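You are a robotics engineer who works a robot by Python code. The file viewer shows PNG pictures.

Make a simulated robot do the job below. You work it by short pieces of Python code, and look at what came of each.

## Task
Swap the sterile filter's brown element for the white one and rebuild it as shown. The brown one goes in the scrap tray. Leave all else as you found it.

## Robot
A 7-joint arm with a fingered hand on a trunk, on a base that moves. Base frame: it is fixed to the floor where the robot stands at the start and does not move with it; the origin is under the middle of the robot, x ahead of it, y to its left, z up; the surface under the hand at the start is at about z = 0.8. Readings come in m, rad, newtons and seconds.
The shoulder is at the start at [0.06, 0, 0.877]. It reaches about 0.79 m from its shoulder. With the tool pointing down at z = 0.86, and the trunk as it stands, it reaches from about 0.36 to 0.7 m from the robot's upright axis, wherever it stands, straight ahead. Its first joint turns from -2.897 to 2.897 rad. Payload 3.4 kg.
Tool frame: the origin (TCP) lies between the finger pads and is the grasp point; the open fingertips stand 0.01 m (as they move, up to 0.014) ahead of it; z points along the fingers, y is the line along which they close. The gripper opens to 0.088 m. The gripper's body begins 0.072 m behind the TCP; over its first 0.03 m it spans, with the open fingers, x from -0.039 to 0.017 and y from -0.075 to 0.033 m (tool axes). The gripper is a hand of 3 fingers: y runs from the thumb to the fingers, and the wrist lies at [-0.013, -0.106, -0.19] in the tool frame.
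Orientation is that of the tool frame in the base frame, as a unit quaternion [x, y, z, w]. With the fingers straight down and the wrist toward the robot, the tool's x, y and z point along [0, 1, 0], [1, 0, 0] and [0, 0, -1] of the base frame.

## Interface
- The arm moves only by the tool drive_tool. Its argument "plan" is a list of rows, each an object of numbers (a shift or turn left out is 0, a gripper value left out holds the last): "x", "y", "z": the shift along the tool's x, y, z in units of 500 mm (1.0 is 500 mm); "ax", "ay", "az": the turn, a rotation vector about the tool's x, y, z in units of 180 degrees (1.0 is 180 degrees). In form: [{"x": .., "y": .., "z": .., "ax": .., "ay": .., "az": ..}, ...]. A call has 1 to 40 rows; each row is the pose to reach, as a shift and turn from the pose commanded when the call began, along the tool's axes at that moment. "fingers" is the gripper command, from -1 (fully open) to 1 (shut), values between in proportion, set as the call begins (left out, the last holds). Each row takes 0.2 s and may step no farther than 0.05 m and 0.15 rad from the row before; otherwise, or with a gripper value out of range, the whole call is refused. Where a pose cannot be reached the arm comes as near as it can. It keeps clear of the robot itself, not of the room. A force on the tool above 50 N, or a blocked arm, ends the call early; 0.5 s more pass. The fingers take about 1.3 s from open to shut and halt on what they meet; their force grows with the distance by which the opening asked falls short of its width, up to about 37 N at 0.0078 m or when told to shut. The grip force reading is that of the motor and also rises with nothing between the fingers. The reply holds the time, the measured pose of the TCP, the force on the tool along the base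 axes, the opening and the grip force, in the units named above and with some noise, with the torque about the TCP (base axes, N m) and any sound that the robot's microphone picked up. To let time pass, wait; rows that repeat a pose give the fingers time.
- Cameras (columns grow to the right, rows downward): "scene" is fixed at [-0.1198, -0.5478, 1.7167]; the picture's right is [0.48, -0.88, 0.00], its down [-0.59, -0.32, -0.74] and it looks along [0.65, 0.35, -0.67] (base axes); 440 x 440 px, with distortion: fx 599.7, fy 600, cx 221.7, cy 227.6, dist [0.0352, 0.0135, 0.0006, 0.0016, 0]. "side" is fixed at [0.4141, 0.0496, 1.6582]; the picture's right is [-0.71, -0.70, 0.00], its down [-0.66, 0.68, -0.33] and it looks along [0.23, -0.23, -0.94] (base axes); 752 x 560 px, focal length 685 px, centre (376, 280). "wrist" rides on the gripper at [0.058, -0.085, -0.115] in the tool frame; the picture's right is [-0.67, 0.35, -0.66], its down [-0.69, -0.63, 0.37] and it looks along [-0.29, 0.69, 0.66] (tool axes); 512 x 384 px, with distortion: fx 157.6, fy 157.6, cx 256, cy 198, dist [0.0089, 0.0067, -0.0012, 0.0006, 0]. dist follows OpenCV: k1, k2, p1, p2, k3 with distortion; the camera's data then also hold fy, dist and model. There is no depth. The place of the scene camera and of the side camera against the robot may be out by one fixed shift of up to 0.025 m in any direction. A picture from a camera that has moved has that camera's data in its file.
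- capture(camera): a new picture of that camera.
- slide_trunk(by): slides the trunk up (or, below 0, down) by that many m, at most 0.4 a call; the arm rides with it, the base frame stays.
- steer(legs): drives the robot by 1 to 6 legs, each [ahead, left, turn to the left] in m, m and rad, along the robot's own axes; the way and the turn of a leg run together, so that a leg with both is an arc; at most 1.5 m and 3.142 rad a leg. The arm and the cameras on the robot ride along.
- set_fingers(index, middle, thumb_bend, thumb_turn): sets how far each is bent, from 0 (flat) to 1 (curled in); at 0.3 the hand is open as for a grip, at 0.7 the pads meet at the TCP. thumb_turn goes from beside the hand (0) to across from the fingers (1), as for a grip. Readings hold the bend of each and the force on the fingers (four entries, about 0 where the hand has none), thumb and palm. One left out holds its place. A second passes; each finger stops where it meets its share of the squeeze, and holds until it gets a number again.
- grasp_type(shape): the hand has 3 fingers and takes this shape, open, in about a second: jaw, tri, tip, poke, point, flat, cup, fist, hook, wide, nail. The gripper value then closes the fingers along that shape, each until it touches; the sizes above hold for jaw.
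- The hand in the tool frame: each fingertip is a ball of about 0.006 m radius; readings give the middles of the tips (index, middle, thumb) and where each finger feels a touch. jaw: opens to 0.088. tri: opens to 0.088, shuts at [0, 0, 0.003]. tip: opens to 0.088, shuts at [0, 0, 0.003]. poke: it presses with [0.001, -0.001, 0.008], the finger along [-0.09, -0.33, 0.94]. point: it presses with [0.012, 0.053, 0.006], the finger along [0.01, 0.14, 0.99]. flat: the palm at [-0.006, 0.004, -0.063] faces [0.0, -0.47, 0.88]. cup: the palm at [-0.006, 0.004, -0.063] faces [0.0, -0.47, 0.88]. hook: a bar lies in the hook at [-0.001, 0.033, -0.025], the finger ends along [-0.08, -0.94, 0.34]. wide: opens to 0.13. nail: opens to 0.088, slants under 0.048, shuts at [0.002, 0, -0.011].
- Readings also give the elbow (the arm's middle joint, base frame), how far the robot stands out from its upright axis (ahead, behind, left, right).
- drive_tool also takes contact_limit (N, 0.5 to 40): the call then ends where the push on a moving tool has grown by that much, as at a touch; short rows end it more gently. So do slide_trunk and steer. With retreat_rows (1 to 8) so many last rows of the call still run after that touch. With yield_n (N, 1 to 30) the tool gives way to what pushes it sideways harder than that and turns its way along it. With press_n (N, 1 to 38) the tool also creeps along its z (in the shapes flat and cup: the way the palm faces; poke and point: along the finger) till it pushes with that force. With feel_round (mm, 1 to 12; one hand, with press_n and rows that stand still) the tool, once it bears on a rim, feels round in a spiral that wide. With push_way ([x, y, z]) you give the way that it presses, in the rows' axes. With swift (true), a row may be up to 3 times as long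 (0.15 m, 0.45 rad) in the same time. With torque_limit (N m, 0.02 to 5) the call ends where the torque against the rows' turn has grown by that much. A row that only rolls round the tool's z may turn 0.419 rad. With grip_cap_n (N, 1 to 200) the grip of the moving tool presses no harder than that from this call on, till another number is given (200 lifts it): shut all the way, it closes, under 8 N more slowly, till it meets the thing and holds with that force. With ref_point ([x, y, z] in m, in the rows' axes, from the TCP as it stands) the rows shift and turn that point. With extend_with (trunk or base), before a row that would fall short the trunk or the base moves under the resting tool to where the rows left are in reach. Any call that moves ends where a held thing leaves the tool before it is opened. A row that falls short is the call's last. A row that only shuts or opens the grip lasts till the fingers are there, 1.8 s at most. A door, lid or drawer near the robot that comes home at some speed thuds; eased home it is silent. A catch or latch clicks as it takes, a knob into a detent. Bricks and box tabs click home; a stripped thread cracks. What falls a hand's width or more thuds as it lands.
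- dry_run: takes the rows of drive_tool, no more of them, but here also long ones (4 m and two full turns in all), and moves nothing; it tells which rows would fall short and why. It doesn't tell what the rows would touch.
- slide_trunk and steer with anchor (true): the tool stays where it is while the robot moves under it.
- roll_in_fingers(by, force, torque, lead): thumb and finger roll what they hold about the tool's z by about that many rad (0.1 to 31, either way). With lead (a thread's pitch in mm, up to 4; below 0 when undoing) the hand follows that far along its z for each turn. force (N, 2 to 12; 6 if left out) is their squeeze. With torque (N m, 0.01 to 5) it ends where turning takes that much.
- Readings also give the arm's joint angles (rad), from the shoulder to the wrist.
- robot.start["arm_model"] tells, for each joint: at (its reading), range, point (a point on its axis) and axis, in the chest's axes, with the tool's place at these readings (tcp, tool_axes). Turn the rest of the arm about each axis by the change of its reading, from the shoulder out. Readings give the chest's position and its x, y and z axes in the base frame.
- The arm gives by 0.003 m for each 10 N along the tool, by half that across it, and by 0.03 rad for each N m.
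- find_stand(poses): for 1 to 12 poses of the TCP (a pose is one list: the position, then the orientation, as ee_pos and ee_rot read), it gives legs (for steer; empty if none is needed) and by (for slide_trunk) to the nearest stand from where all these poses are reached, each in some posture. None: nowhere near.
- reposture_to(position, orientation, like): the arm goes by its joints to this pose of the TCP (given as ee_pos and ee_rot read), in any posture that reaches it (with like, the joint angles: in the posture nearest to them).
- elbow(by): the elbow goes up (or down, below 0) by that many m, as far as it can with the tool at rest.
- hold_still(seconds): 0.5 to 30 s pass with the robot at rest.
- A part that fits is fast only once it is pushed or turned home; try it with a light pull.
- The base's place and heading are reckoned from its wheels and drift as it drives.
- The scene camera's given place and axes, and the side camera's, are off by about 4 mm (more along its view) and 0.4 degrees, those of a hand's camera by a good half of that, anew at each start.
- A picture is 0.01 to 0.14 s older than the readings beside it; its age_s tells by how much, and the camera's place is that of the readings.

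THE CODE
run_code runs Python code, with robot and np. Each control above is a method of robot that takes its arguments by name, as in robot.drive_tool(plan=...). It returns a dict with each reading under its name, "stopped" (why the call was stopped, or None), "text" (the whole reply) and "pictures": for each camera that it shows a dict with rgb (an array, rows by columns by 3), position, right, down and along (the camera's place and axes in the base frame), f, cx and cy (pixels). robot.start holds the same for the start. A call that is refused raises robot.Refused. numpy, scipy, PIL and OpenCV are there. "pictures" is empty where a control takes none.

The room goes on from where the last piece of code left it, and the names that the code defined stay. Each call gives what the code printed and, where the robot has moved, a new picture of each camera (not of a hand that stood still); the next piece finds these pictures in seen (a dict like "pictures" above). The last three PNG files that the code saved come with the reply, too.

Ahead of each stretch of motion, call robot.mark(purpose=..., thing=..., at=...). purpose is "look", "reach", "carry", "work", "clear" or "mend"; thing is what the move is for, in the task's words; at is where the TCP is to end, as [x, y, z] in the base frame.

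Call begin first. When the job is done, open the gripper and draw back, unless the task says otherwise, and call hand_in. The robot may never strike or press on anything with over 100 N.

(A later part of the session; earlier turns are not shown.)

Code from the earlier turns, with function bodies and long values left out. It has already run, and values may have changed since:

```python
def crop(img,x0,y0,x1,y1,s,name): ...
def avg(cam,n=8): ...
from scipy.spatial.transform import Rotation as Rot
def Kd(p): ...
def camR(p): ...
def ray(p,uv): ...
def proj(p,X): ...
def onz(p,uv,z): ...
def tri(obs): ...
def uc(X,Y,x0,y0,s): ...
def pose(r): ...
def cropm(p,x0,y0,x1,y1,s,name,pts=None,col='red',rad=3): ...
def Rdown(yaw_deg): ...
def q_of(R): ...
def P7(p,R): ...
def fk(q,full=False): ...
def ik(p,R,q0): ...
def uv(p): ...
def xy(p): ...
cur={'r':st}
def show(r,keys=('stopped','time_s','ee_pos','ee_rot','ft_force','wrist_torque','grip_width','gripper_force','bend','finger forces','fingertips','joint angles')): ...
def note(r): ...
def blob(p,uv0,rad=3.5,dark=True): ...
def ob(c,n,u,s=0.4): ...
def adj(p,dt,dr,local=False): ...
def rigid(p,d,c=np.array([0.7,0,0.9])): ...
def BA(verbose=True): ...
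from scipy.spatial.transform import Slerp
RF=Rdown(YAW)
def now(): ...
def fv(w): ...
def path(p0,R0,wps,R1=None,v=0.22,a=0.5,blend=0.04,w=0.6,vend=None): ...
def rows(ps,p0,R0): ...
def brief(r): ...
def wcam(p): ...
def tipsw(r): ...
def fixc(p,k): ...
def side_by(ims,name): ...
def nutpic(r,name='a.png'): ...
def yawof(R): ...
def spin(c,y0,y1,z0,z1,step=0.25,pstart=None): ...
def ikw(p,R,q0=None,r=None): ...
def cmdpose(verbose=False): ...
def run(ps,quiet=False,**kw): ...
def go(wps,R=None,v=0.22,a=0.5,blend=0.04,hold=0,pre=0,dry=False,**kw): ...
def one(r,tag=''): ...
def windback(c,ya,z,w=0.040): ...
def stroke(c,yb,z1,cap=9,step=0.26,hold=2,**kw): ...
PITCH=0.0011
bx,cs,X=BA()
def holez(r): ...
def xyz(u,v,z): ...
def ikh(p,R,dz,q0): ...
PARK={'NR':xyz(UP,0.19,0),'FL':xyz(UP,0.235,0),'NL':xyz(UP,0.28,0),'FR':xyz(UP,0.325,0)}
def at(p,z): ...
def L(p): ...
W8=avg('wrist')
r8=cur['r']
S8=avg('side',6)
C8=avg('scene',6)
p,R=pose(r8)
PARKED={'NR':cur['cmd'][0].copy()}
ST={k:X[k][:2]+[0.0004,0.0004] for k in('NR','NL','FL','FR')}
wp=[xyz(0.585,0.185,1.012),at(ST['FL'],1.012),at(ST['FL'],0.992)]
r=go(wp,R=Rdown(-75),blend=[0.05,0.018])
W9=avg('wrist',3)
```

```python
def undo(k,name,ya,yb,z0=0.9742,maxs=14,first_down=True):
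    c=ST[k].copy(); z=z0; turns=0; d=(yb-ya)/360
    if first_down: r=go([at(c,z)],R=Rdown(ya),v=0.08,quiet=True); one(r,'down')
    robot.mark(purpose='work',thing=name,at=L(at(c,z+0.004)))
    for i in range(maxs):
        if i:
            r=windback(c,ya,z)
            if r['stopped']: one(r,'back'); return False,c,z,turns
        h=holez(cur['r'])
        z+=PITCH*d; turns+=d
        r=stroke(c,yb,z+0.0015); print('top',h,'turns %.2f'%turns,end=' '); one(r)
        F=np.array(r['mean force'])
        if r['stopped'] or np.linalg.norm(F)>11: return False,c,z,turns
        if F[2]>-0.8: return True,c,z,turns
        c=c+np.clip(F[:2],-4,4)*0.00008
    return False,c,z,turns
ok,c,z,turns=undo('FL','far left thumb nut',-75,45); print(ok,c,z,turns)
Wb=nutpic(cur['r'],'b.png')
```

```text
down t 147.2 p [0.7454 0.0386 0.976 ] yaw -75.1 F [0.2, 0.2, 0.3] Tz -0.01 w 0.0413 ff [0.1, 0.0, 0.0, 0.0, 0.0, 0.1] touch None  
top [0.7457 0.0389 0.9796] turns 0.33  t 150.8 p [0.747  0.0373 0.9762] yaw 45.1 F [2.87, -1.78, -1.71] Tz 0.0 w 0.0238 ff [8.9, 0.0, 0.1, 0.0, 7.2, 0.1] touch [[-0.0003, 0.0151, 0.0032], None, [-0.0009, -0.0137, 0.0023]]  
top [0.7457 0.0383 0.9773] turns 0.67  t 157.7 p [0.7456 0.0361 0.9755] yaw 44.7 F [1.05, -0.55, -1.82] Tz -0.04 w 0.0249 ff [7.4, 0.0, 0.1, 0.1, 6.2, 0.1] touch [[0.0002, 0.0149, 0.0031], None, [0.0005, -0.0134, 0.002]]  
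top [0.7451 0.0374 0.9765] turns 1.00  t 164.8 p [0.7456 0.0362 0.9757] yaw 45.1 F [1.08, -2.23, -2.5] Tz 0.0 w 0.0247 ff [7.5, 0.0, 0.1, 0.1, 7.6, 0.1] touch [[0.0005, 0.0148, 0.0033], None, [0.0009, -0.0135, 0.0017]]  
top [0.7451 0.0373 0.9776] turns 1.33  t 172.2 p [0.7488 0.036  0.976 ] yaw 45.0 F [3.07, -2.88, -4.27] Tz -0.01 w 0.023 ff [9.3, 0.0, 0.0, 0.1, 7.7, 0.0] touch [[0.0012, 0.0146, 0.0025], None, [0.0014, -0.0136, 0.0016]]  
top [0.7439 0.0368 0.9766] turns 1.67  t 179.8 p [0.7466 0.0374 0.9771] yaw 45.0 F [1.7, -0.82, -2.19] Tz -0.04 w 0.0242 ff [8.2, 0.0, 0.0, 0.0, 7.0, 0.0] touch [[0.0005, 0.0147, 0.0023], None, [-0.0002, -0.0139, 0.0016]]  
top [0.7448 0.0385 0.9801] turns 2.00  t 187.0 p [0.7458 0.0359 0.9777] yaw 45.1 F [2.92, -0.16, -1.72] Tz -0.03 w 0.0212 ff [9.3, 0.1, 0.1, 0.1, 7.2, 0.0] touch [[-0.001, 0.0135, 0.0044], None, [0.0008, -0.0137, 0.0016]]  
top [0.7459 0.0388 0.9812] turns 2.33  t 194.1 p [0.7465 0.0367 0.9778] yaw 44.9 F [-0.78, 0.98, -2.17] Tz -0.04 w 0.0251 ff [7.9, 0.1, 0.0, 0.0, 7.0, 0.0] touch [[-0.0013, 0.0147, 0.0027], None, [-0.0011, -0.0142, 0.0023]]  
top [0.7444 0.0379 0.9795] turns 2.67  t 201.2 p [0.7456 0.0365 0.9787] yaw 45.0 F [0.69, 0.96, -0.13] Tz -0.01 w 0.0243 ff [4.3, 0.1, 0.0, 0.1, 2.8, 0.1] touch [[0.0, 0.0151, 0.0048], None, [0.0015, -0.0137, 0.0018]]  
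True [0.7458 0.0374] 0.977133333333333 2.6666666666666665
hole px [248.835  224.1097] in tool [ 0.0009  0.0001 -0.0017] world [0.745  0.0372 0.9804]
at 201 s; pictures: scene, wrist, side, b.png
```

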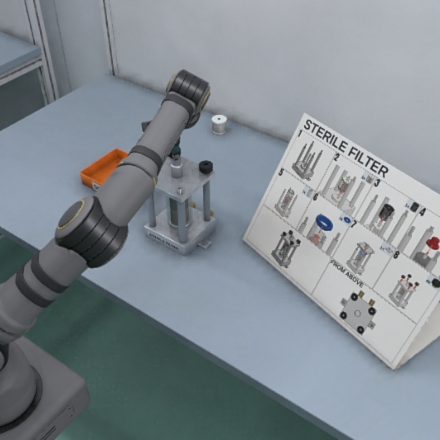

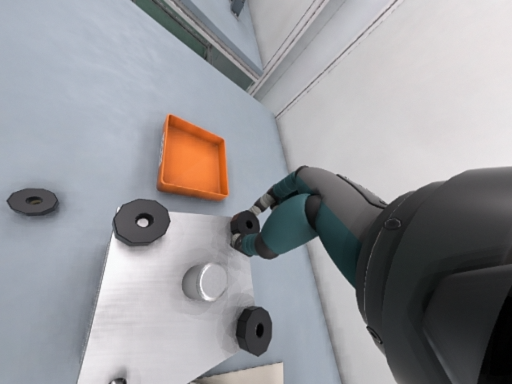

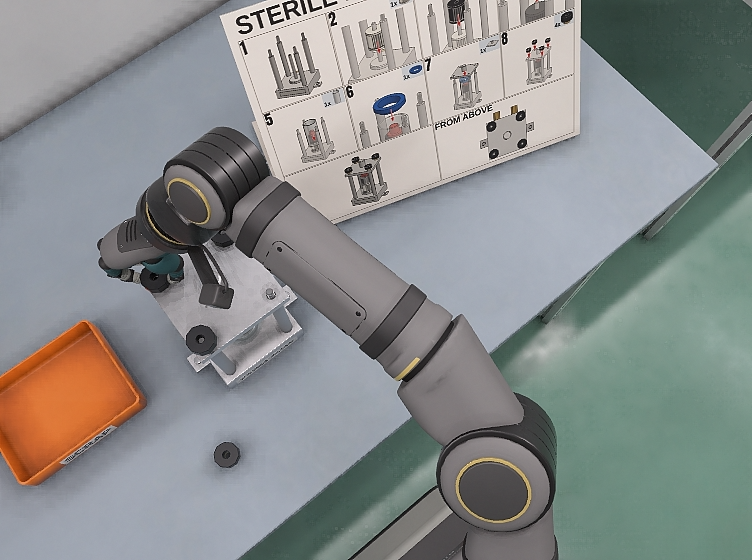

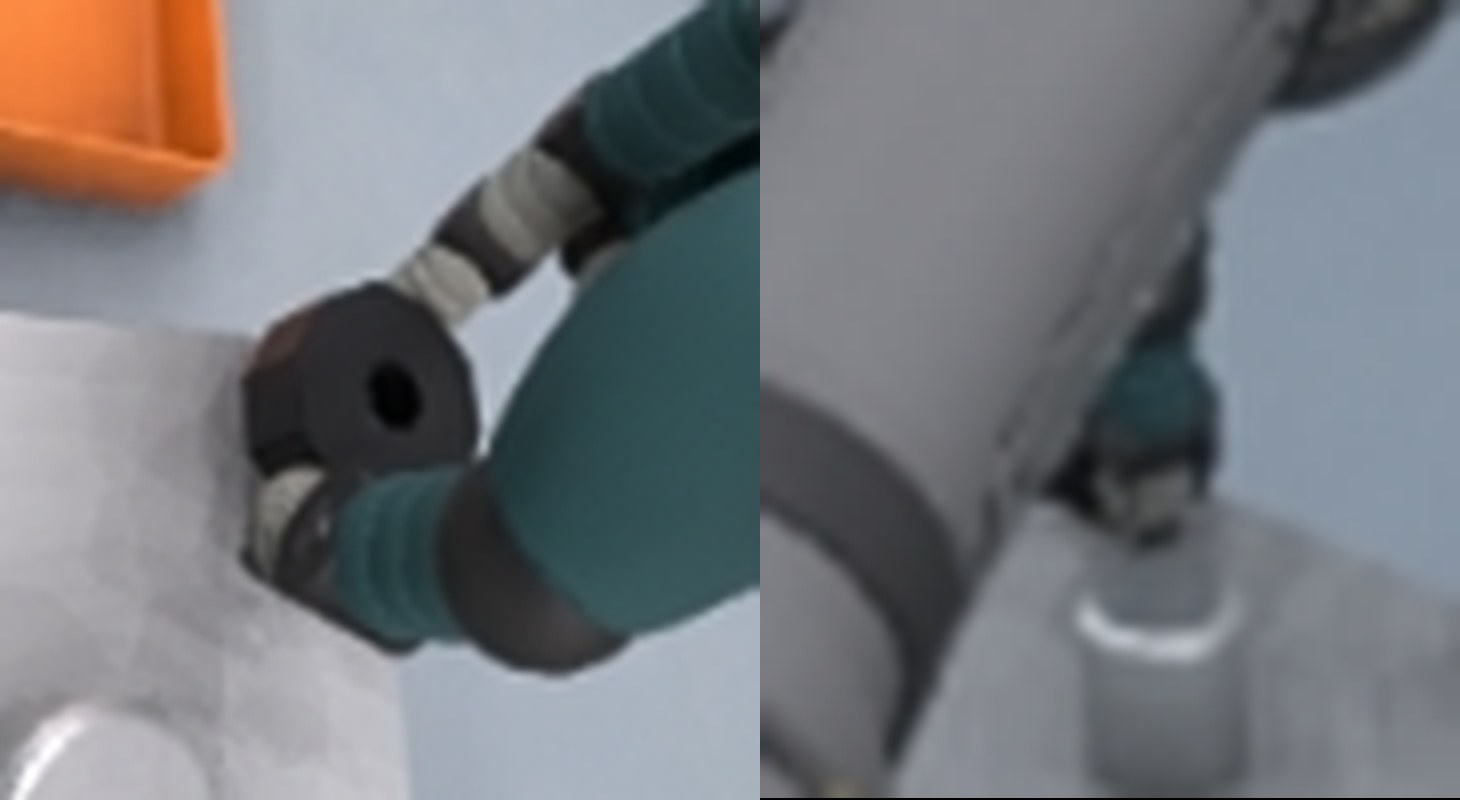

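```python
p,R=cur['cmd']
robot.mark(purpose='carry',thing='far left thumb nut',at=L(at(PARK['FL'],0.816)))
r=go([at(c,p[2]+0.019)],R=R,v=0.03,contact_limit=3,fingers=1,grip_cap_n=9)
Wb=nutpic(r,'b.png'); print(cur['cmd'][0])
```

```text
time_s: 202.2 | ee_pos: [0.7457, 0.0356, 0.9808] | ee_rot: [0.383, 0.924, 0.001, 0.002] | ft_force: [1.9, 0.3, 4.4] | wrist_torque: [0.0, 0.03, -0.01] | grip_width: 0.0242 | gripper_force: 5.4 | bend: [0.58, 1.0, 0.59, 1.0] | finger forces: [6.5, 0.0, 0.0, 0.0, 5.5, 0.1] | fingertips: [[0.0008, 0.0179, 0.0022], [-0.0069, -0.0017, -0.0481], [-0.0001, -0.0184, 0.0015]] | touch: [[-0.0001, 0.0151, 0.0028], -, [-0.0001, -0.0136, 0.0021]] | joint angles: [0.702, 0.899, 1.332, 0.937, -0.49, 1.281, -0.689] | joints allow a turn about the tool's z of: [2.269, -0.349] | stopped in row 3: the force on the tool changed by as much as was asked; the commanded pose now lies on the row's line, as far along as the tool got
hole px [246.7211 224.9002] in tool [0.0023 0.001  0.0005] world [0.7448 0.038  0.9803]
[0.7459 0.0372 0.9792]
at 202 s; pictures: scene, wrist, side, b.png
```

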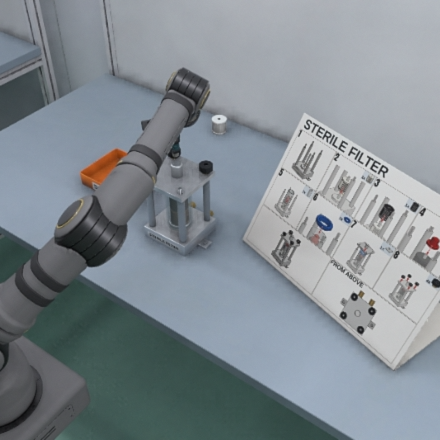

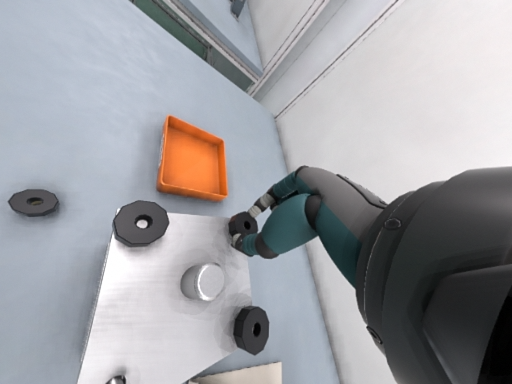

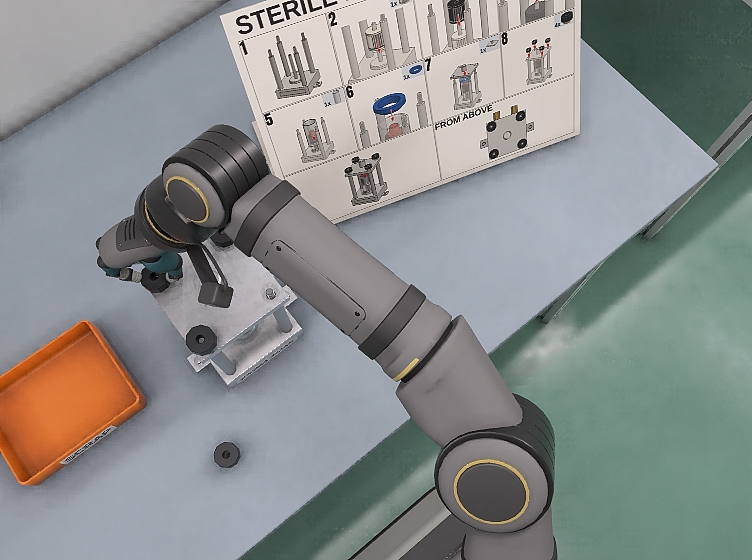

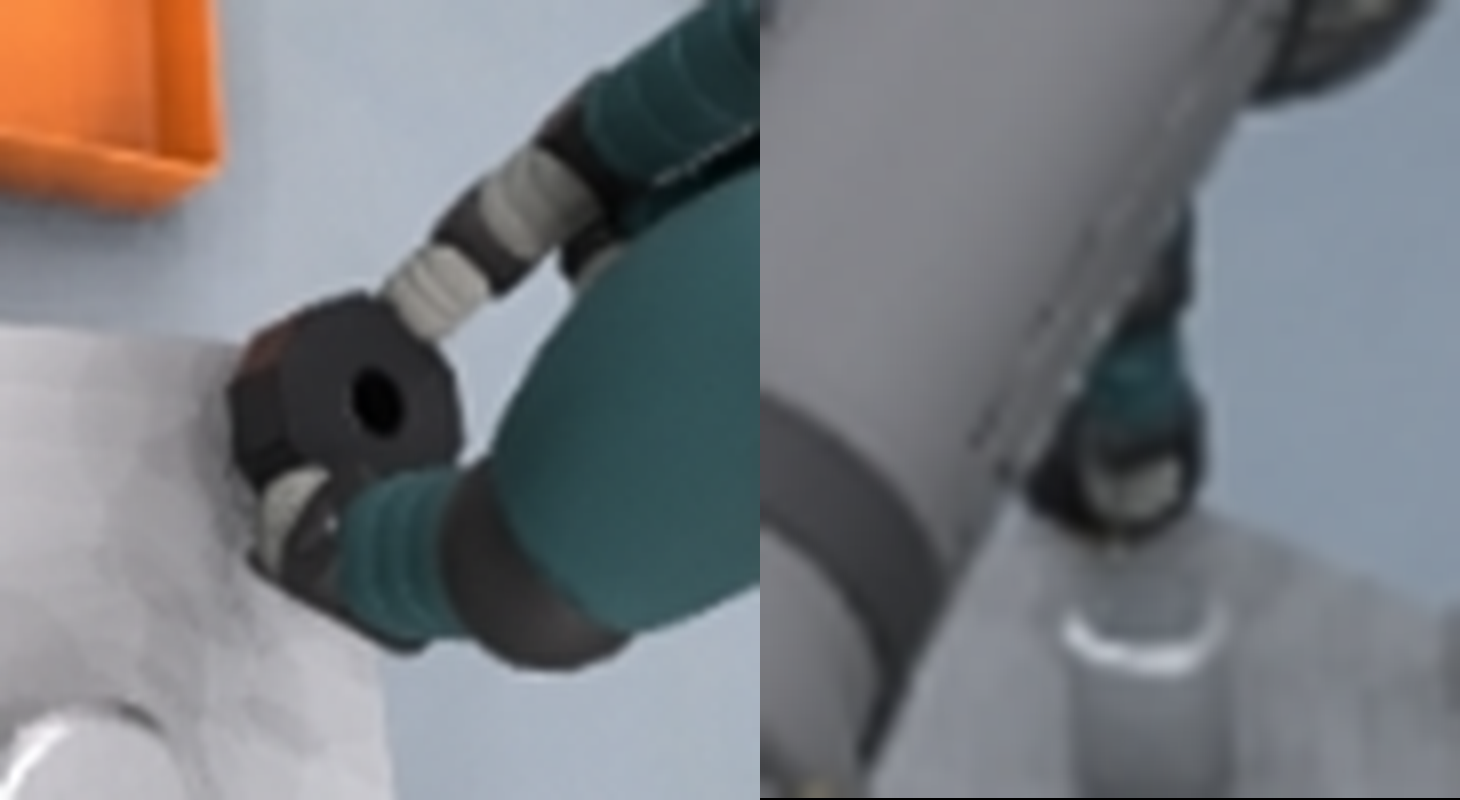

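```python
def undo(k,name,ya,yb,z0=0.9735,maxs=14,first_down=True,turns=0,c=None,cap=12):
    c=ST[k].copy() if c is None else c; z=z0; d=(yb-ya)/360
    if first_down: r=go([at(c,z)],R=Rdown(ya),v=0.08,quiet=True); one(r,'down')
    robot.mark(purpose='work',thing=name,at=L(at(c,z+0.004)))
    for i in range(maxs):
        if i or not first_down:
            r=windback(c,ya,z)
            if r['stopped']: one(r,'back'); return False,c,z,turns
        h=holez(cur['r'])
        z+=PITCH*d; turns+=d; pull=0.0016 if turns>2.6 else 0.0003
        r=stroke(c,yb,z+pull,cap=cap,hold=2 if turns>2.6 else 0); print('top',h,'turns %.2f'%turns,end=' '); one(r)
        F=np.array(r.get('mean force',r['ft_force']))
        if r['stopped'] or np.linalg.norm(F)>12: return False,c,z,turns
        if turns>2.9 and F[2]>-0.8: return True,c,z,turns
        c=c+np.clip(F[:2],-4,4)*0.00006
    return False,c,z,turns
ok,c,z,turns=undo('FL','far left thumb nut',-75,45,z0=z-0.0007,first_down=False,turns=turns,c=np.array([0.7453,0.0378]),maxs=5); print(ok,c,z,turns)
if ok:
    p,R=cur['cmd']
    robot.mark(purpose='carry',thing='far left thumb nut',at=L(at(PARK['FL'],0.816)))
    r=go([at(c,p[2]+0.019)],R=R,v=0.03,contact_limit=4)
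Wb=nutpic(cur['r'],'b.png')
```

```text
top [0.7455 0.0379 0.9791] turns 3.00  t 209.4 p [0.7469 0.0375 0.9776] yaw 45.1 F [1.47, 0.12, -2.42] Tz -0.01 w 0.0237 ff [10.9, 0.0, 0.1, 0.0, 9.1, 0.1] touch [[-0.0006, 0.0151, 0.0028], None, [0.0014, -0.0135, 0.0022]]  
top [0.7458 0.0372 0.9803] turns 3.33  t 217.2 p [0.7458 0.0372 0.9791] yaw 45.1 F [2.67, 0.53, 0.58] Tz -0.02 w 0.0242 ff [10.8, 0.0, 0.0, 0.1, 9.0, 0.0] touch [[0.0003, 0.0151, 0.0025], None, [0.0008, -0.0156, 0.002]]  
True [0.7454 0.0378] 0.9771666666666662 3.3333333333333335
time_s: 218.4 | ee_pos: [0.7447, 0.0373, 0.9973] | ee_rot: [0.383, 0.924, -0.002, 0.0] | ft_force: [-0.1, 0.6, -0.7] | wrist_torque: [0.03, -0.03, 0.02] | grip_width: 0.0253 | gripper_force: 5.9 | bend: [0.6, 1.0, 0.58, 1.0] | finger forces: [5.4, 0.1, 0.0, 0.0, 5.2, 0.0] | fingertips: [[0.0013, 0.0171, 0.0025], [-0.0063, -0.0019, -0.0489], [0.001, -0.0197, 0.0021]] | touch: [[-0.0002, 0.0129, 0.0027], -, [0.001, -0.0161, 0.0016]] | joint angles: [0.648, 0.873, 1.281, 0.852, -0.449, 1.335, -0.703] | joints allow a turn about the tool's z of: [2.094, -0.175]
hole px [247.9168 223.7823] in tool [-0.0001 -0.0006 -0.002 ] world [0.7444 0.0368 0.9993]
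at 218 s; pictures: scene, wrist, side, b.png
```

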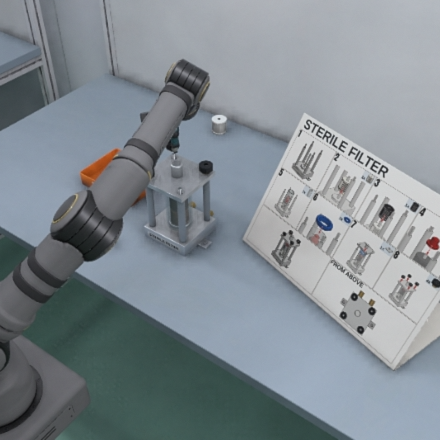

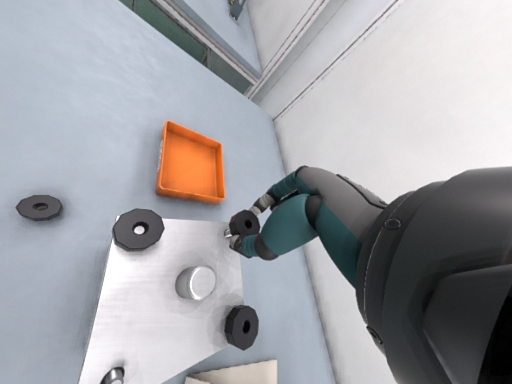

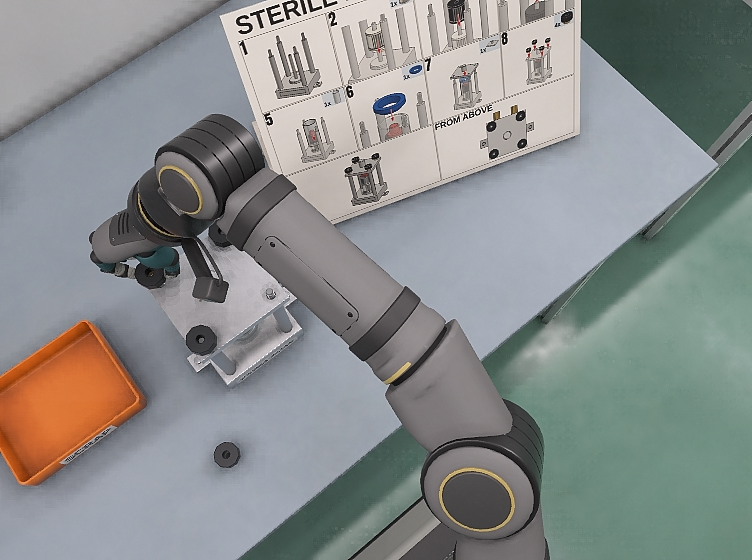

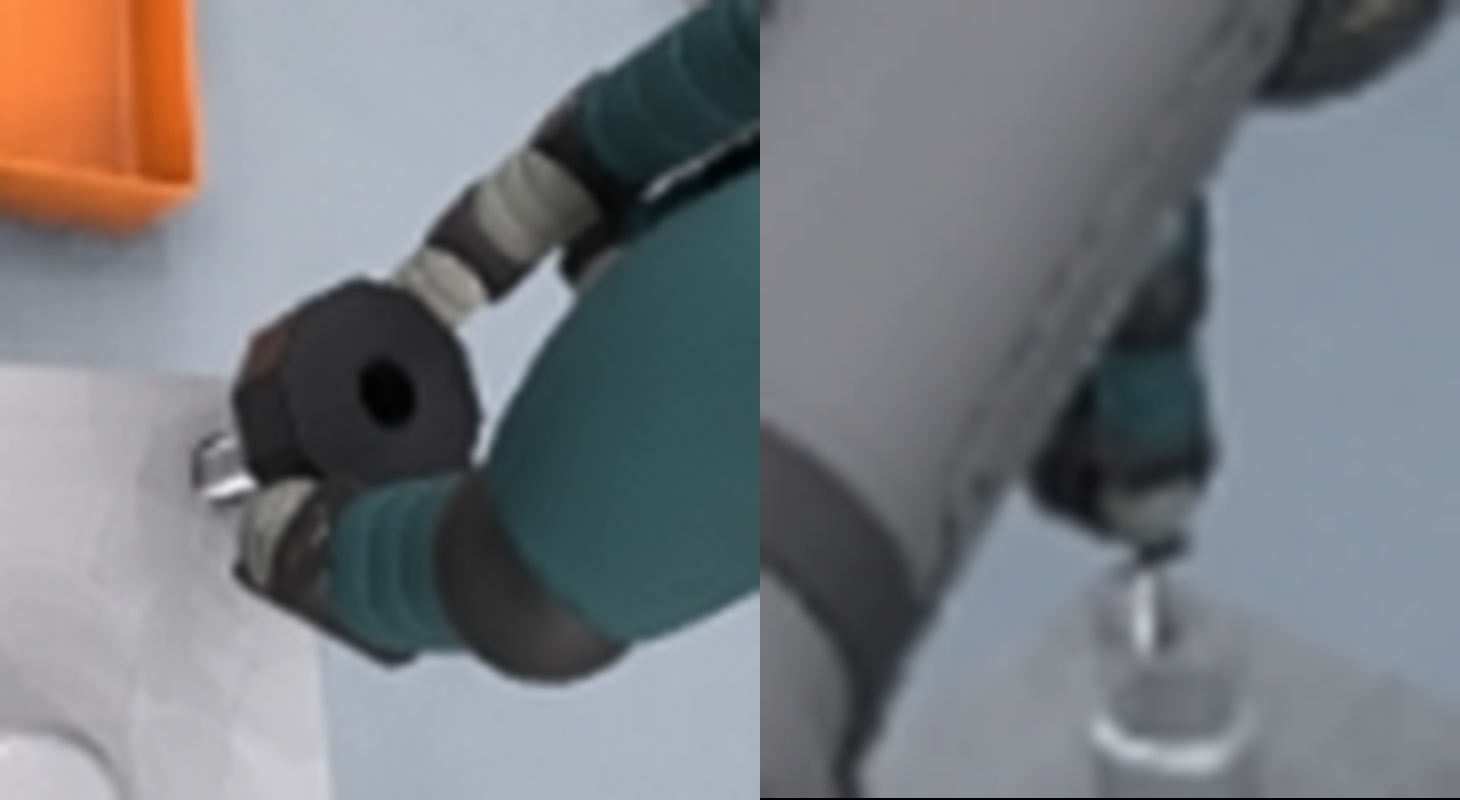

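```python
def park_nut(k,via,zc=0.8165):
    r=go(via+[at(PARK[k],0.89),at(PARK[k],zc+0.005)],blend=0.05,quiet=True); one(r,'carry'); print(r['joint angles'],r['elbow'])
    if r['stopped']: return False
    r=go([at(PARK[k],zc-0.006)],v=0.012,contact_limit=2,quiet=True); one(r,'set'); PARKED[k]=cur['cmd'][0].copy(); print(PARKED[k])
    return bool(r['stopped'])
via=[xyz(0.66,0.215,1.015)]
go(via+[at(PARK['FL'],0.89),at(PARK['FL'],0.822)],blend=0.05,dry=True)
ok=park_nut('FL',via)
Wb=nutpic(cur['r'],'b.png')
```

```text
10 every row is in reach
fingertips at the last pose, as now bent (base frame): [[0.616, 0.162, 0.82], [0.596, 0.157, 0.872], [0.579, 0.167, 0.821]]
carry t 221.0 p [0.5971 0.1622 0.8236] yaw -6.6 F [0.2, -0.2, 0.1] Tz 0.01 w 0.0234 ff [4.9, 0.1, 0.0, 0.0, 4.9, 0.0] touch [[-0.0013, 0.0122, 0.0028], None, [0.0013, -0.0157, 0.003]]  
[1.747, 0.019, 2.166, 2.283, -0.787, 0.367, 1.082] [0.2428, 0.0806, 1.1856]
set t 222.8 p [0.5985 0.1626 0.8145] yaw -6.6 F [-0.5, -0.2, 1.3] Tz -0.03 w 0.0244 ff [5.9, 0.1, 0.0, 0.0, 6.1, 0.1] touch [[0.0004, 0.0131, 0.0024], None, [0.0003, -0.0162, 0.0018]] stopped in row 5: the force on the tool changed by as much as was asked; the commanded pose now lies on the row's line, as far along as the tool got 
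[0.5988 0.163  0.8132]
hole px [249.4942 223.8931] in tool [ 0.0004 -0.0002 -0.002 ] world [0.5983 0.163  0.8165]
at 223 s; pictures: scene, wrist, side, b.png
```

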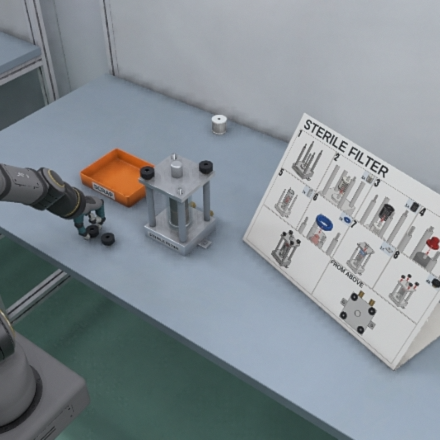

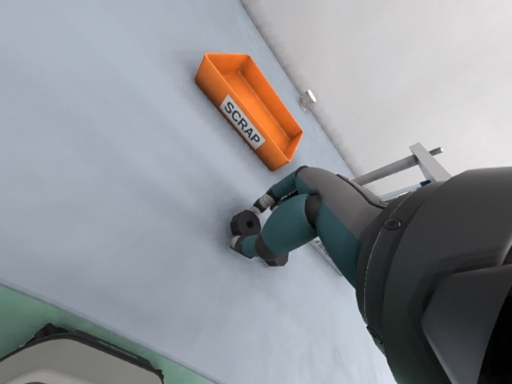

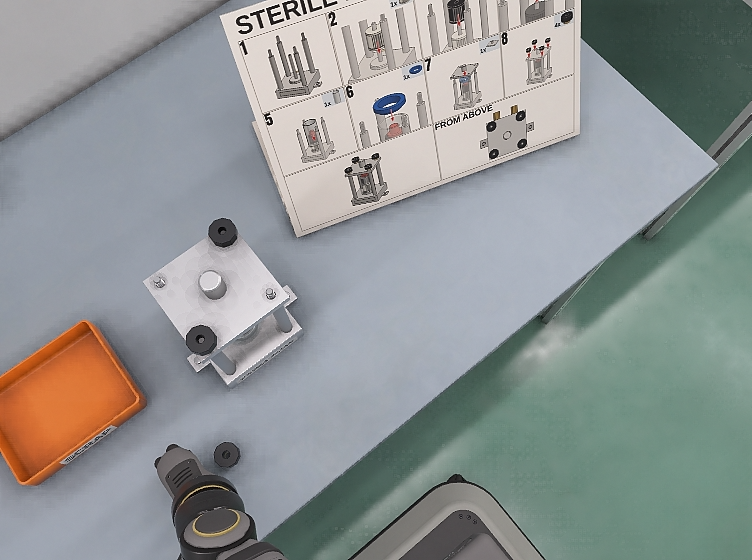

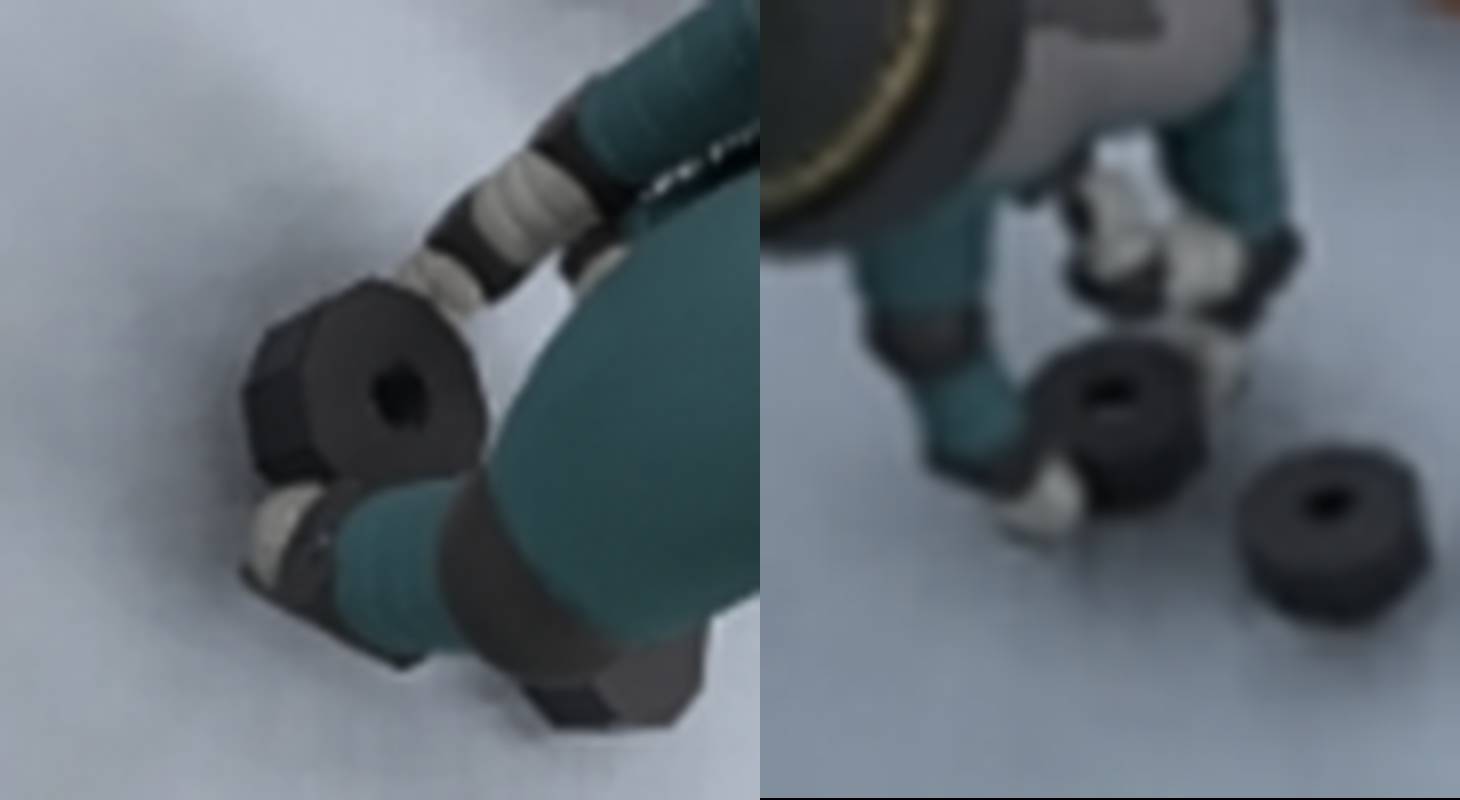

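```python
def release_to(k,name,prev,ya,via,zh=0.992):
    robot.mark(purpose='clear',thing=prev,at=L(at(cur['cmd'][0],0.87)))
    run([cur['cmd']],fingers=fv(0.042),quiet=True)
    robot.mark(purpose='reach',thing=name,at=L(at(ST[k],0.9735)))
    p0,R0=cur['cmd']
    wp=[at(p0,0.90)]+via+[at(ST[k],1.012),at(ST[k],zh)]
    ps=path(p0,R0,wp,R0,blend=[0.04]*(len(wp)-2)+[0.018],v=0.2)
    # turn only once the tips are clear of the parts on the table
    n=len(ps); i0=next(i for i,(p,_) in enumerate(ps) if p[2]>0.845); y0=yawof(R0)
    ps=[(p,Rdown(y0+(ya-y0)*np.clip((i-i0+1)/(n-i0),0,1))) for i,(p,_) in enumerate(ps)]
    return ps
def retime(ps,p0,R0,dp=0.045,da=0.135):
    """split rows that are too long"""
    out=[]; a=(p0,R0)
    for b in ps:
        m=int(np.ceil(max(np.linalg.norm(b[0]-a[0])/dp,np.linalg.norm(Rot.from_matrix(a[1].T@b[1]).as_rotvec())/da,1e-6)))
        sl=Slerp([0,1],Rot.from_matrix([a[1],b[1]]))
        out+=[(a[0]+(b[0]-a[0])*j/m,sl(j/m).as_matrix()) for j in range(1,m+1)]; a=b
    return out
def flow(wps,yaw,blend=0.04,v=0.22,a=0.5,turn=(0.0,1.0),w=0.125):
    """smooth path; the hand turns to yaw over the given share of the way"""
    p0,R0=cur['cmd']; R1=Rdown(yaw) if np.isscalar(yaw) else yaw
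    sl=Slerp([0,1],Rot.from_matrix([R0,R1]))
    for k in range(40):
        ps=path(p0,R0,wps,R0,v=v,a=a,blend=blend); P=np.array([p0]+[p for p,_ in ps])
        s=np.r_[0,np.cumsum(np.linalg.norm(np.diff(P,axis=0),axis=1))]; s/=s[-1]
        f=np.clip((s-turn[0])/(turn[1]-turn[0]),0,1)
        ang=np.linalg.norm(Rot.from_matrix(R0.T@R1).as_rotvec())
        if np.diff(f).max()*ang<=w+0.02: break
        v*=0.93
    return [(p,sl(x).as_matrix()) for (p,_),x in zip(ps,f[1:])]
def dry(ps):
    t=robot.dry_run(plan=rows(ps,*cur['cmd']))['text'].split('\n')[0]; print(len(ps),'rows:',t); return t.startswith('every')
def letgo(prev,w=0.042,dz=0.05):
    robot.mark(purpose='clear',thing=prev,at=L(cur['cmd'][0]+[0,0,dz]))
    return run([cur['cmd']],fingers=fv(w),quiet=True)
letgo('far left thumb nut')
robot.mark(purpose='reach',thing='near left thumb nut',at=L(at(ST['NL'],0.9735)))
ps=flow([at(cur['cmd'][0],0.90),xyz(0.59,0.2,1.012),at(ST['NL'],1.012),at(ST['NL'],0.992)],-80,blend=[0.04,0.04,0.018],turn=(0.1,1))
if dry(ps): r=run(ps)
W9=avg('wrist',2)
cropm(wcam(W9),100,100,330,330,4,'a.png',[X['NL'],X['FR'],X['K']]+list(tipsw(r)))
```

```text
12 rows: every row is in reach
time_s: 227.1 | ee_pos: [0.6618, 0.0475, 0.9917] | ee_rot: [0.996, 0.087, 0.0, 0.002] | ft_force: [-0.3, 0.0, 0.5] | wrist_torque: [0.02, 0.0, 0.01] | grip_width: 0.0418 | gripper_force: 0.1 | bend: [0.51, 0.93, 0.5, 1.0] | finger forces: [0.0, 0.0, 0.0, 0.1, 0.0, 0.1] | fingertips: [[0.0006, 0.0264, 0.0035], [-0.0071, -0.0024, -0.0397], [0.0003, -0.0279, 0.002]] | joint angles: [2.101, -0.492, 2.058, 1.316, -0.197, 1.408, 1.339] | joints allow a turn about the tool's z of: [0.698, -2.967]
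at 227 s; pictures: scene, wrist, side, a.png
```

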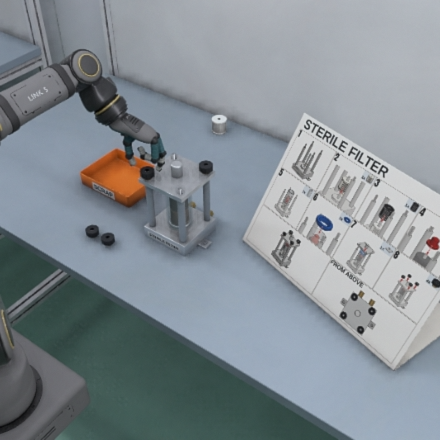

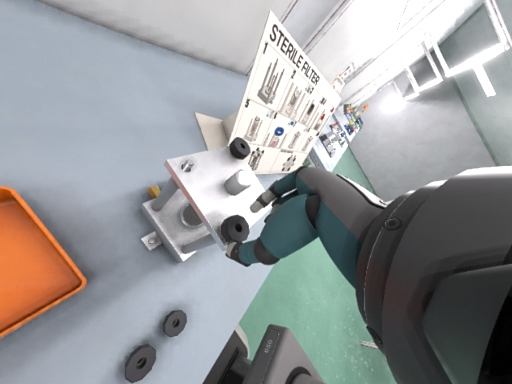

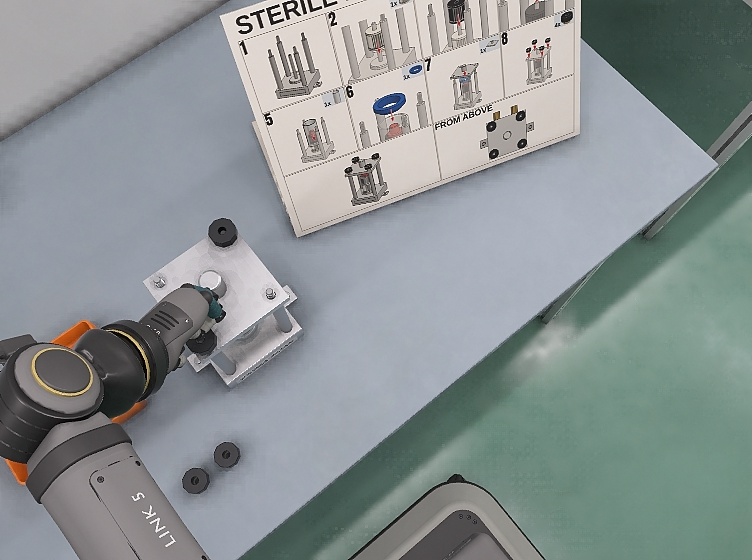

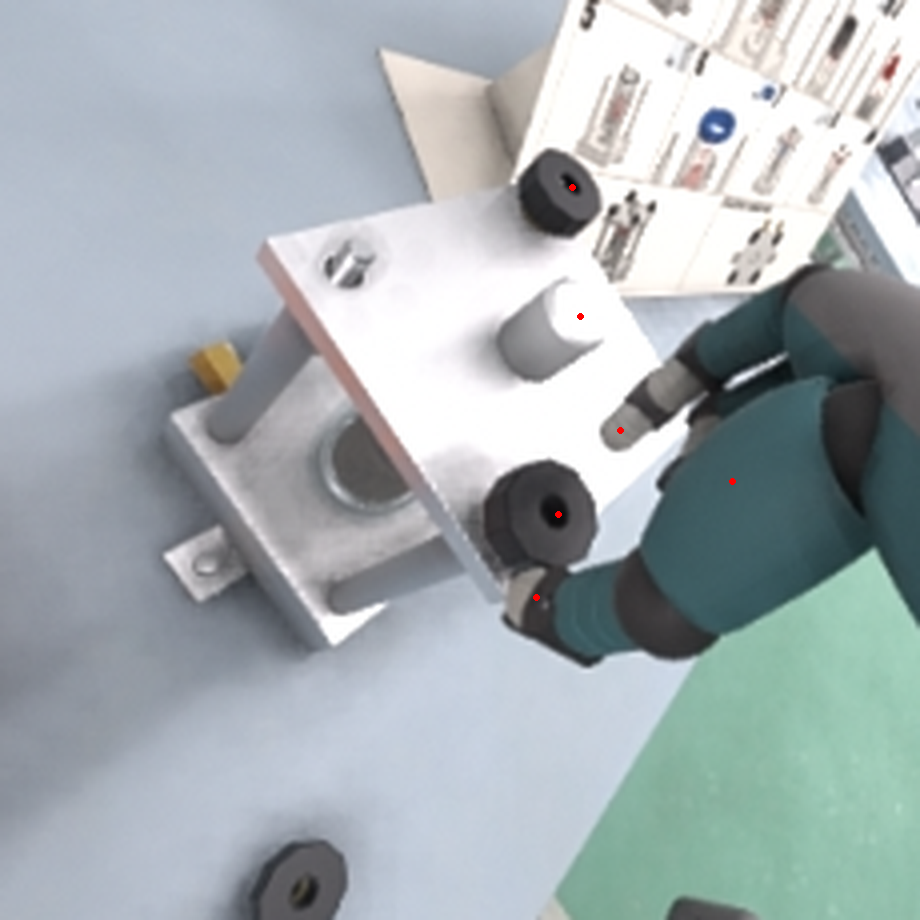

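```python
ps=[(at(ST['NL'],0.9735),Rdown(-80))]+spin(ST['NL'],-80,62,0.9735,0.974)+spin(ST['NL'],62,-80,0.974,0.974)+spin(ST['NL'],-80,62,0.9735,0.974)
dry(ps)
def liftoff(k,name,c):
    p,R=cur['cmd']
    robot.mark(purpose='carry',thing=name,at=L(at(PARK[k],0.815)))
    r=go([at(c,p[2]+0.019)],R=R,v=0.03,contact_limit=4,quiet=True); one(r,'lift'); return not r['stopped']
ok,c,z,turns=undo('NL','near left thumb nut',-80,62,maxs=11); print(ok,c,z,turns)
if ok: ok=liftoff('NL','near left thumb nut',c)
print(cur['r']['joint angles'],cur['r']['elbow'])
Wb=nutpic(cur['r'],'b.png')
```

```text
40 rows: every row is in reach
down t 228.1 p [0.6621 0.0477 0.9733] yaw -80.0 F [-1.4, -0.2, -0.3] Tz 0.03 w 0.0418 ff [0.1, 0.1, 0.0, 0.0, 0.1, 0.0] touch None  
top [0.6618 0.0483 0.9778] turns 0.39  t 232.4 p [0.6624 0.048  0.9738] yaw 62.2 F [3.6, -1.4, -0.4] Tz -0.05 w 0.0219 ff [11.0, 0.0, 0.0, 0.0, 10.7, 0.0] touch [[0.0006, 0.014, 0.0042], None, [0.0006, -0.0137, 0.0022]]  
top [0.6618 0.049  0.9795] turns 0.79  t 240.2 p [0.6622 0.0491 0.9748] yaw 62.0 F [3.7, -1.4, 1.5] Tz -0.03 w 0.0209 ff [11.7, 0.1, 0.0, 0.0, 11.0, 0.0] touch [[0.0003, 0.0143, 0.0048], None, [-0.0011, -0.0161, 0.0022]]  
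top [0.6623 0.0485 0.9799] turns 1.18  t 248.1 p [0.6633 0.0472 0.9755] yaw 61.9 F [1.2, -1.3, 0.0] Tz -0.05 w 0.0242 ff [11.1, 0.0, 0.1, 0.0, 11.4, 0.1] touch [[-0.0005, 0.0153, 0.0025], None, [-0.0017, -0.014, 0.0021]]  
top [0.6616 0.0495 0.9806] turns 1.58  t 255.9 p [0.6634 0.0482 0.9758] yaw 62.5 F [2.8, -1.2, 0.8] Tz -0.02 w 0.022 ff [11.5, 0.0, 0.0, 0.0, 10.9, 0.0] touch [[0.0014, 0.0138, 0.003], None, [-0.0007, -0.0136, 0.0031]]  
top [0.6618 0.0477 0.9791] turns 1.97  t 263.4 p [0.6639 0.0478 0.9755] yaw 61.9 F [1.7, -1.1, -0.6] Tz -0.04 w 0.0215 ff [11.7, 0.1, 0.0, 0.0, 11.1, 0.0] touch [[0.0001, 0.014, 0.0037], None, [0.0003, -0.0152, 0.0027]]  
top [0.6627 0.0495 0.9815] turns 2.37  t 271.4 p [0.6621 0.0494 0.9759] yaw 62.0 F [3.4, 0.1, 1.1] Tz -0.02 w 0.0204 ff [13.5, 0.0, 0.0, 0.0, 11.7, 0.0] touch [[0.0004, 0.0143, 0.0041], None, [-0.0008, -0.0151, 0.0024]]  
top [0.6629 0.0499 0.9827] turns 2.76  t 279.3 p [0.6634 0.047  0.977 ] yaw 61.9 F [-1.4, 0.93, -2.72] Tz -0.05 w 0.0226 ff [10.7, 0.0, 0.0, 0.0, 11.7, 0.1] touch [[0.0002, 0.014, 0.0028], None, [0.0001, -0.0153, 0.0018]]  
top [0.662  0.0473 0.9791] turns 3.16  t 287.2 p [0.6636 0.0479 0.9789] yaw 62.1 F [0.04, 0.22, 0.16] Tz 0.0 w 0.0207 ff [11.8, 0.0, 0.1, 0.0, 11.9, 0.1] touch [[0.0003, 0.0141, 0.0045], None, [-0.0021, -0.0149, 0.0026]]  
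True [0.6629 0.0478] 0.9769711111111108 3.1555555555555554
lift t 288.6 p [0.6636 0.0466 0.9977] yaw 62.1 F [0.6, 0.1, -0.2] Tz -0.01 w 0.0207 ff [11.8, 0.0, 0.1, 0.0, 11.8, 0.0] touch [[0.0004, 0.0139, 0.0043], None, [-0.0014, -0.0155, 0.0025]]  
[2.616, -0.534, 2.056, 1.251, 1.112, 1.67, -1.625] [0.3606, 0.1064, 1.1412]
hole px [250.7758 224.1276] in tool [ 0.0012  0.0003 -0.0047] world [0.6627 0.0474 1.0024]
at 289 s; pictures: scene, wrist, side, b.png
```

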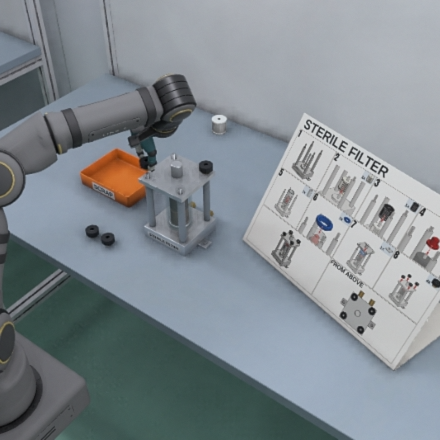

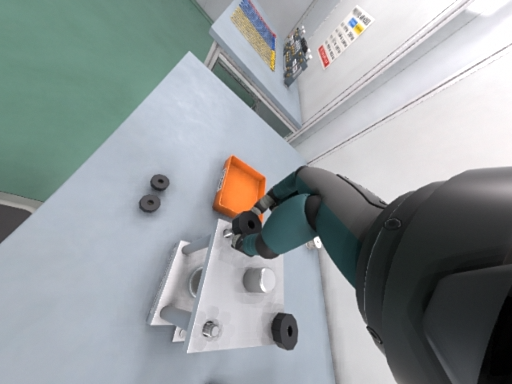

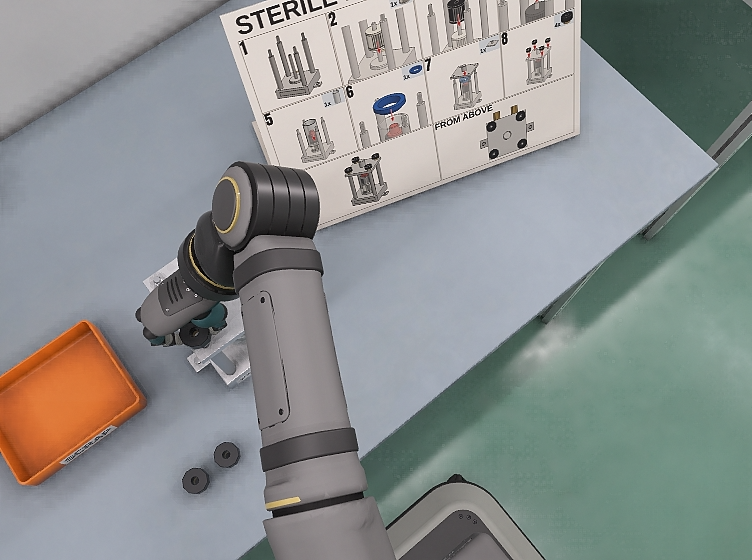

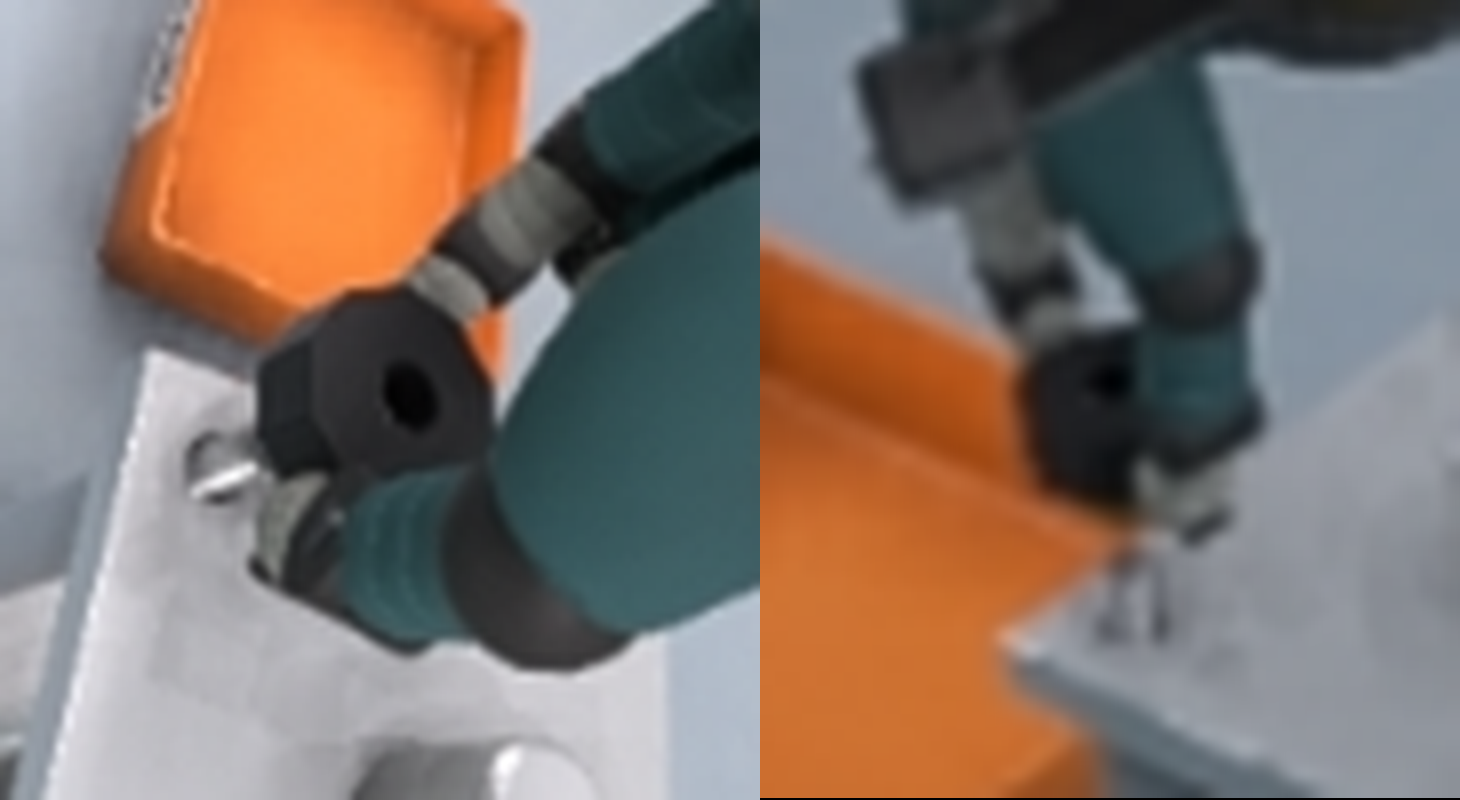

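```python
via=[xyz(0.615,0.215,1.005)]
go(via+[at(PARK['NL'],0.89),at(PARK['NL'],0.819)],blend=0.05,dry=True)
ok=park_nut('NL',via,zc=0.8138)
Wb=nutpic(cur['r'],'b.png')
def fkw(q,r=None):
    r=r or cur['r']; Cc=np.array(r['chest position']); Ca=np.array(r['chest axes']).T
    a,b,pts,_=fk(np.array(q),True); return Ca@a+Cc,Ca@b,pts@Ca.T+Cc
qa=ikw(at(PARK['NL'],0.88),RF)[0]
qb=ikw(xyz(0.66,0.15,1.04),Rdown(-40),np.array([-0.2,0.3,-0.2,1.3,-0.3,1.2,0.8]))[0]
print(qa,qb)
for t in np.linspace(0,1,9):
    a,b,pts=fkw(qa+(qb-qa)*t); print(uv(a),b[:,2],uv(pts[3]))
```

```text
14 every row is in reach
fingertips at the last pose, as now bent (base frame): [[0.622, 0.206, 0.815], [0.601, 0.201, 0.868], [0.587, 0.209, 0.816]]
carry t 292.0 p [0.6051 0.208  0.8186] yaw -6.8 F [-0.8, 0.7, 0.0] Tz 0.0 w 0.0206 ff [11.5, 0.0, 0.0, 0.1, 11.5, 0.1] touch [[0.0, 0.0137, 0.0044], None, [-0.0013, -0.0152, 0.0031]]  
[1.623, -0.145, 2.136, 2.19, -0.576, 0.368, 1.038] [0.2533, 0.1278, 1.1809]
set t 293.4 p [0.6054 0.2082 0.8149] yaw -6.8 F [0.6, 0.3, 1.1] Tz 0.0 w 0.021 ff [12.0, 0.0, 0.0, 0.0, 11.9, 0.1] touch [[-0.0001, 0.0133, 0.004], None, [-0.0005, -0.0151, 0.0035]] stopped in row 5: the force on the tool changed by as much as was asked; the commanded pose now lies on the row's line, as far along as the tool got 
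[0.6049 0.208  0.8148]
hole px [250.6434 223.8744] in tool [-0.0003 -0.0007 -0.0036] world [0.6047 0.208  0.8185]
[ 1.6313  0.0721  2.2054  2.1104 -0.6984  0.6169  1.0439] [-0.3473  0.1188 -0.107   1.4055 -0.4806  1.1887  0.9055]
[0.575 0.28  0.88 ] [-0. -0. -1.] [0.2304 0.1033 1.1876]
[0.5948 0.2654 0.9006] [ 0.0025  0.0127 -0.9999] [0.2361 0.1009 1.187 ]
[0.6121 0.2488 0.9192] [-0.      0.0221 -0.9998] [0.2422 0.0998 1.1861]
[0.6269 0.2311 0.9364] [-0.0056  0.0275 -0.9996] [0.2483 0.1003 1.1851]
[0.6393 0.2129 0.9533] [-0.012   0.0289 -0.9995] [0.2541 0.1023 1.184 ]
[0.649 0.195 0.971] [-0.0168  0.0262 -0.9995] [0.259  0.1057 1.183 ]
[0.656  0.1782 0.9908] [-0.0177  0.0198 -0.9996] [0.2626 0.1104 1.1821]
[0.6598 0.163  1.0135] [-0.0126  0.0107 -0.9999] [0.2646 0.116  1.1814]
[0.66 0.15 1.04] [-0. -0. -1.] [0.2648 0.1221 1.181 ]
at 293 s; pictures: scene, wrist, side, b.png
```

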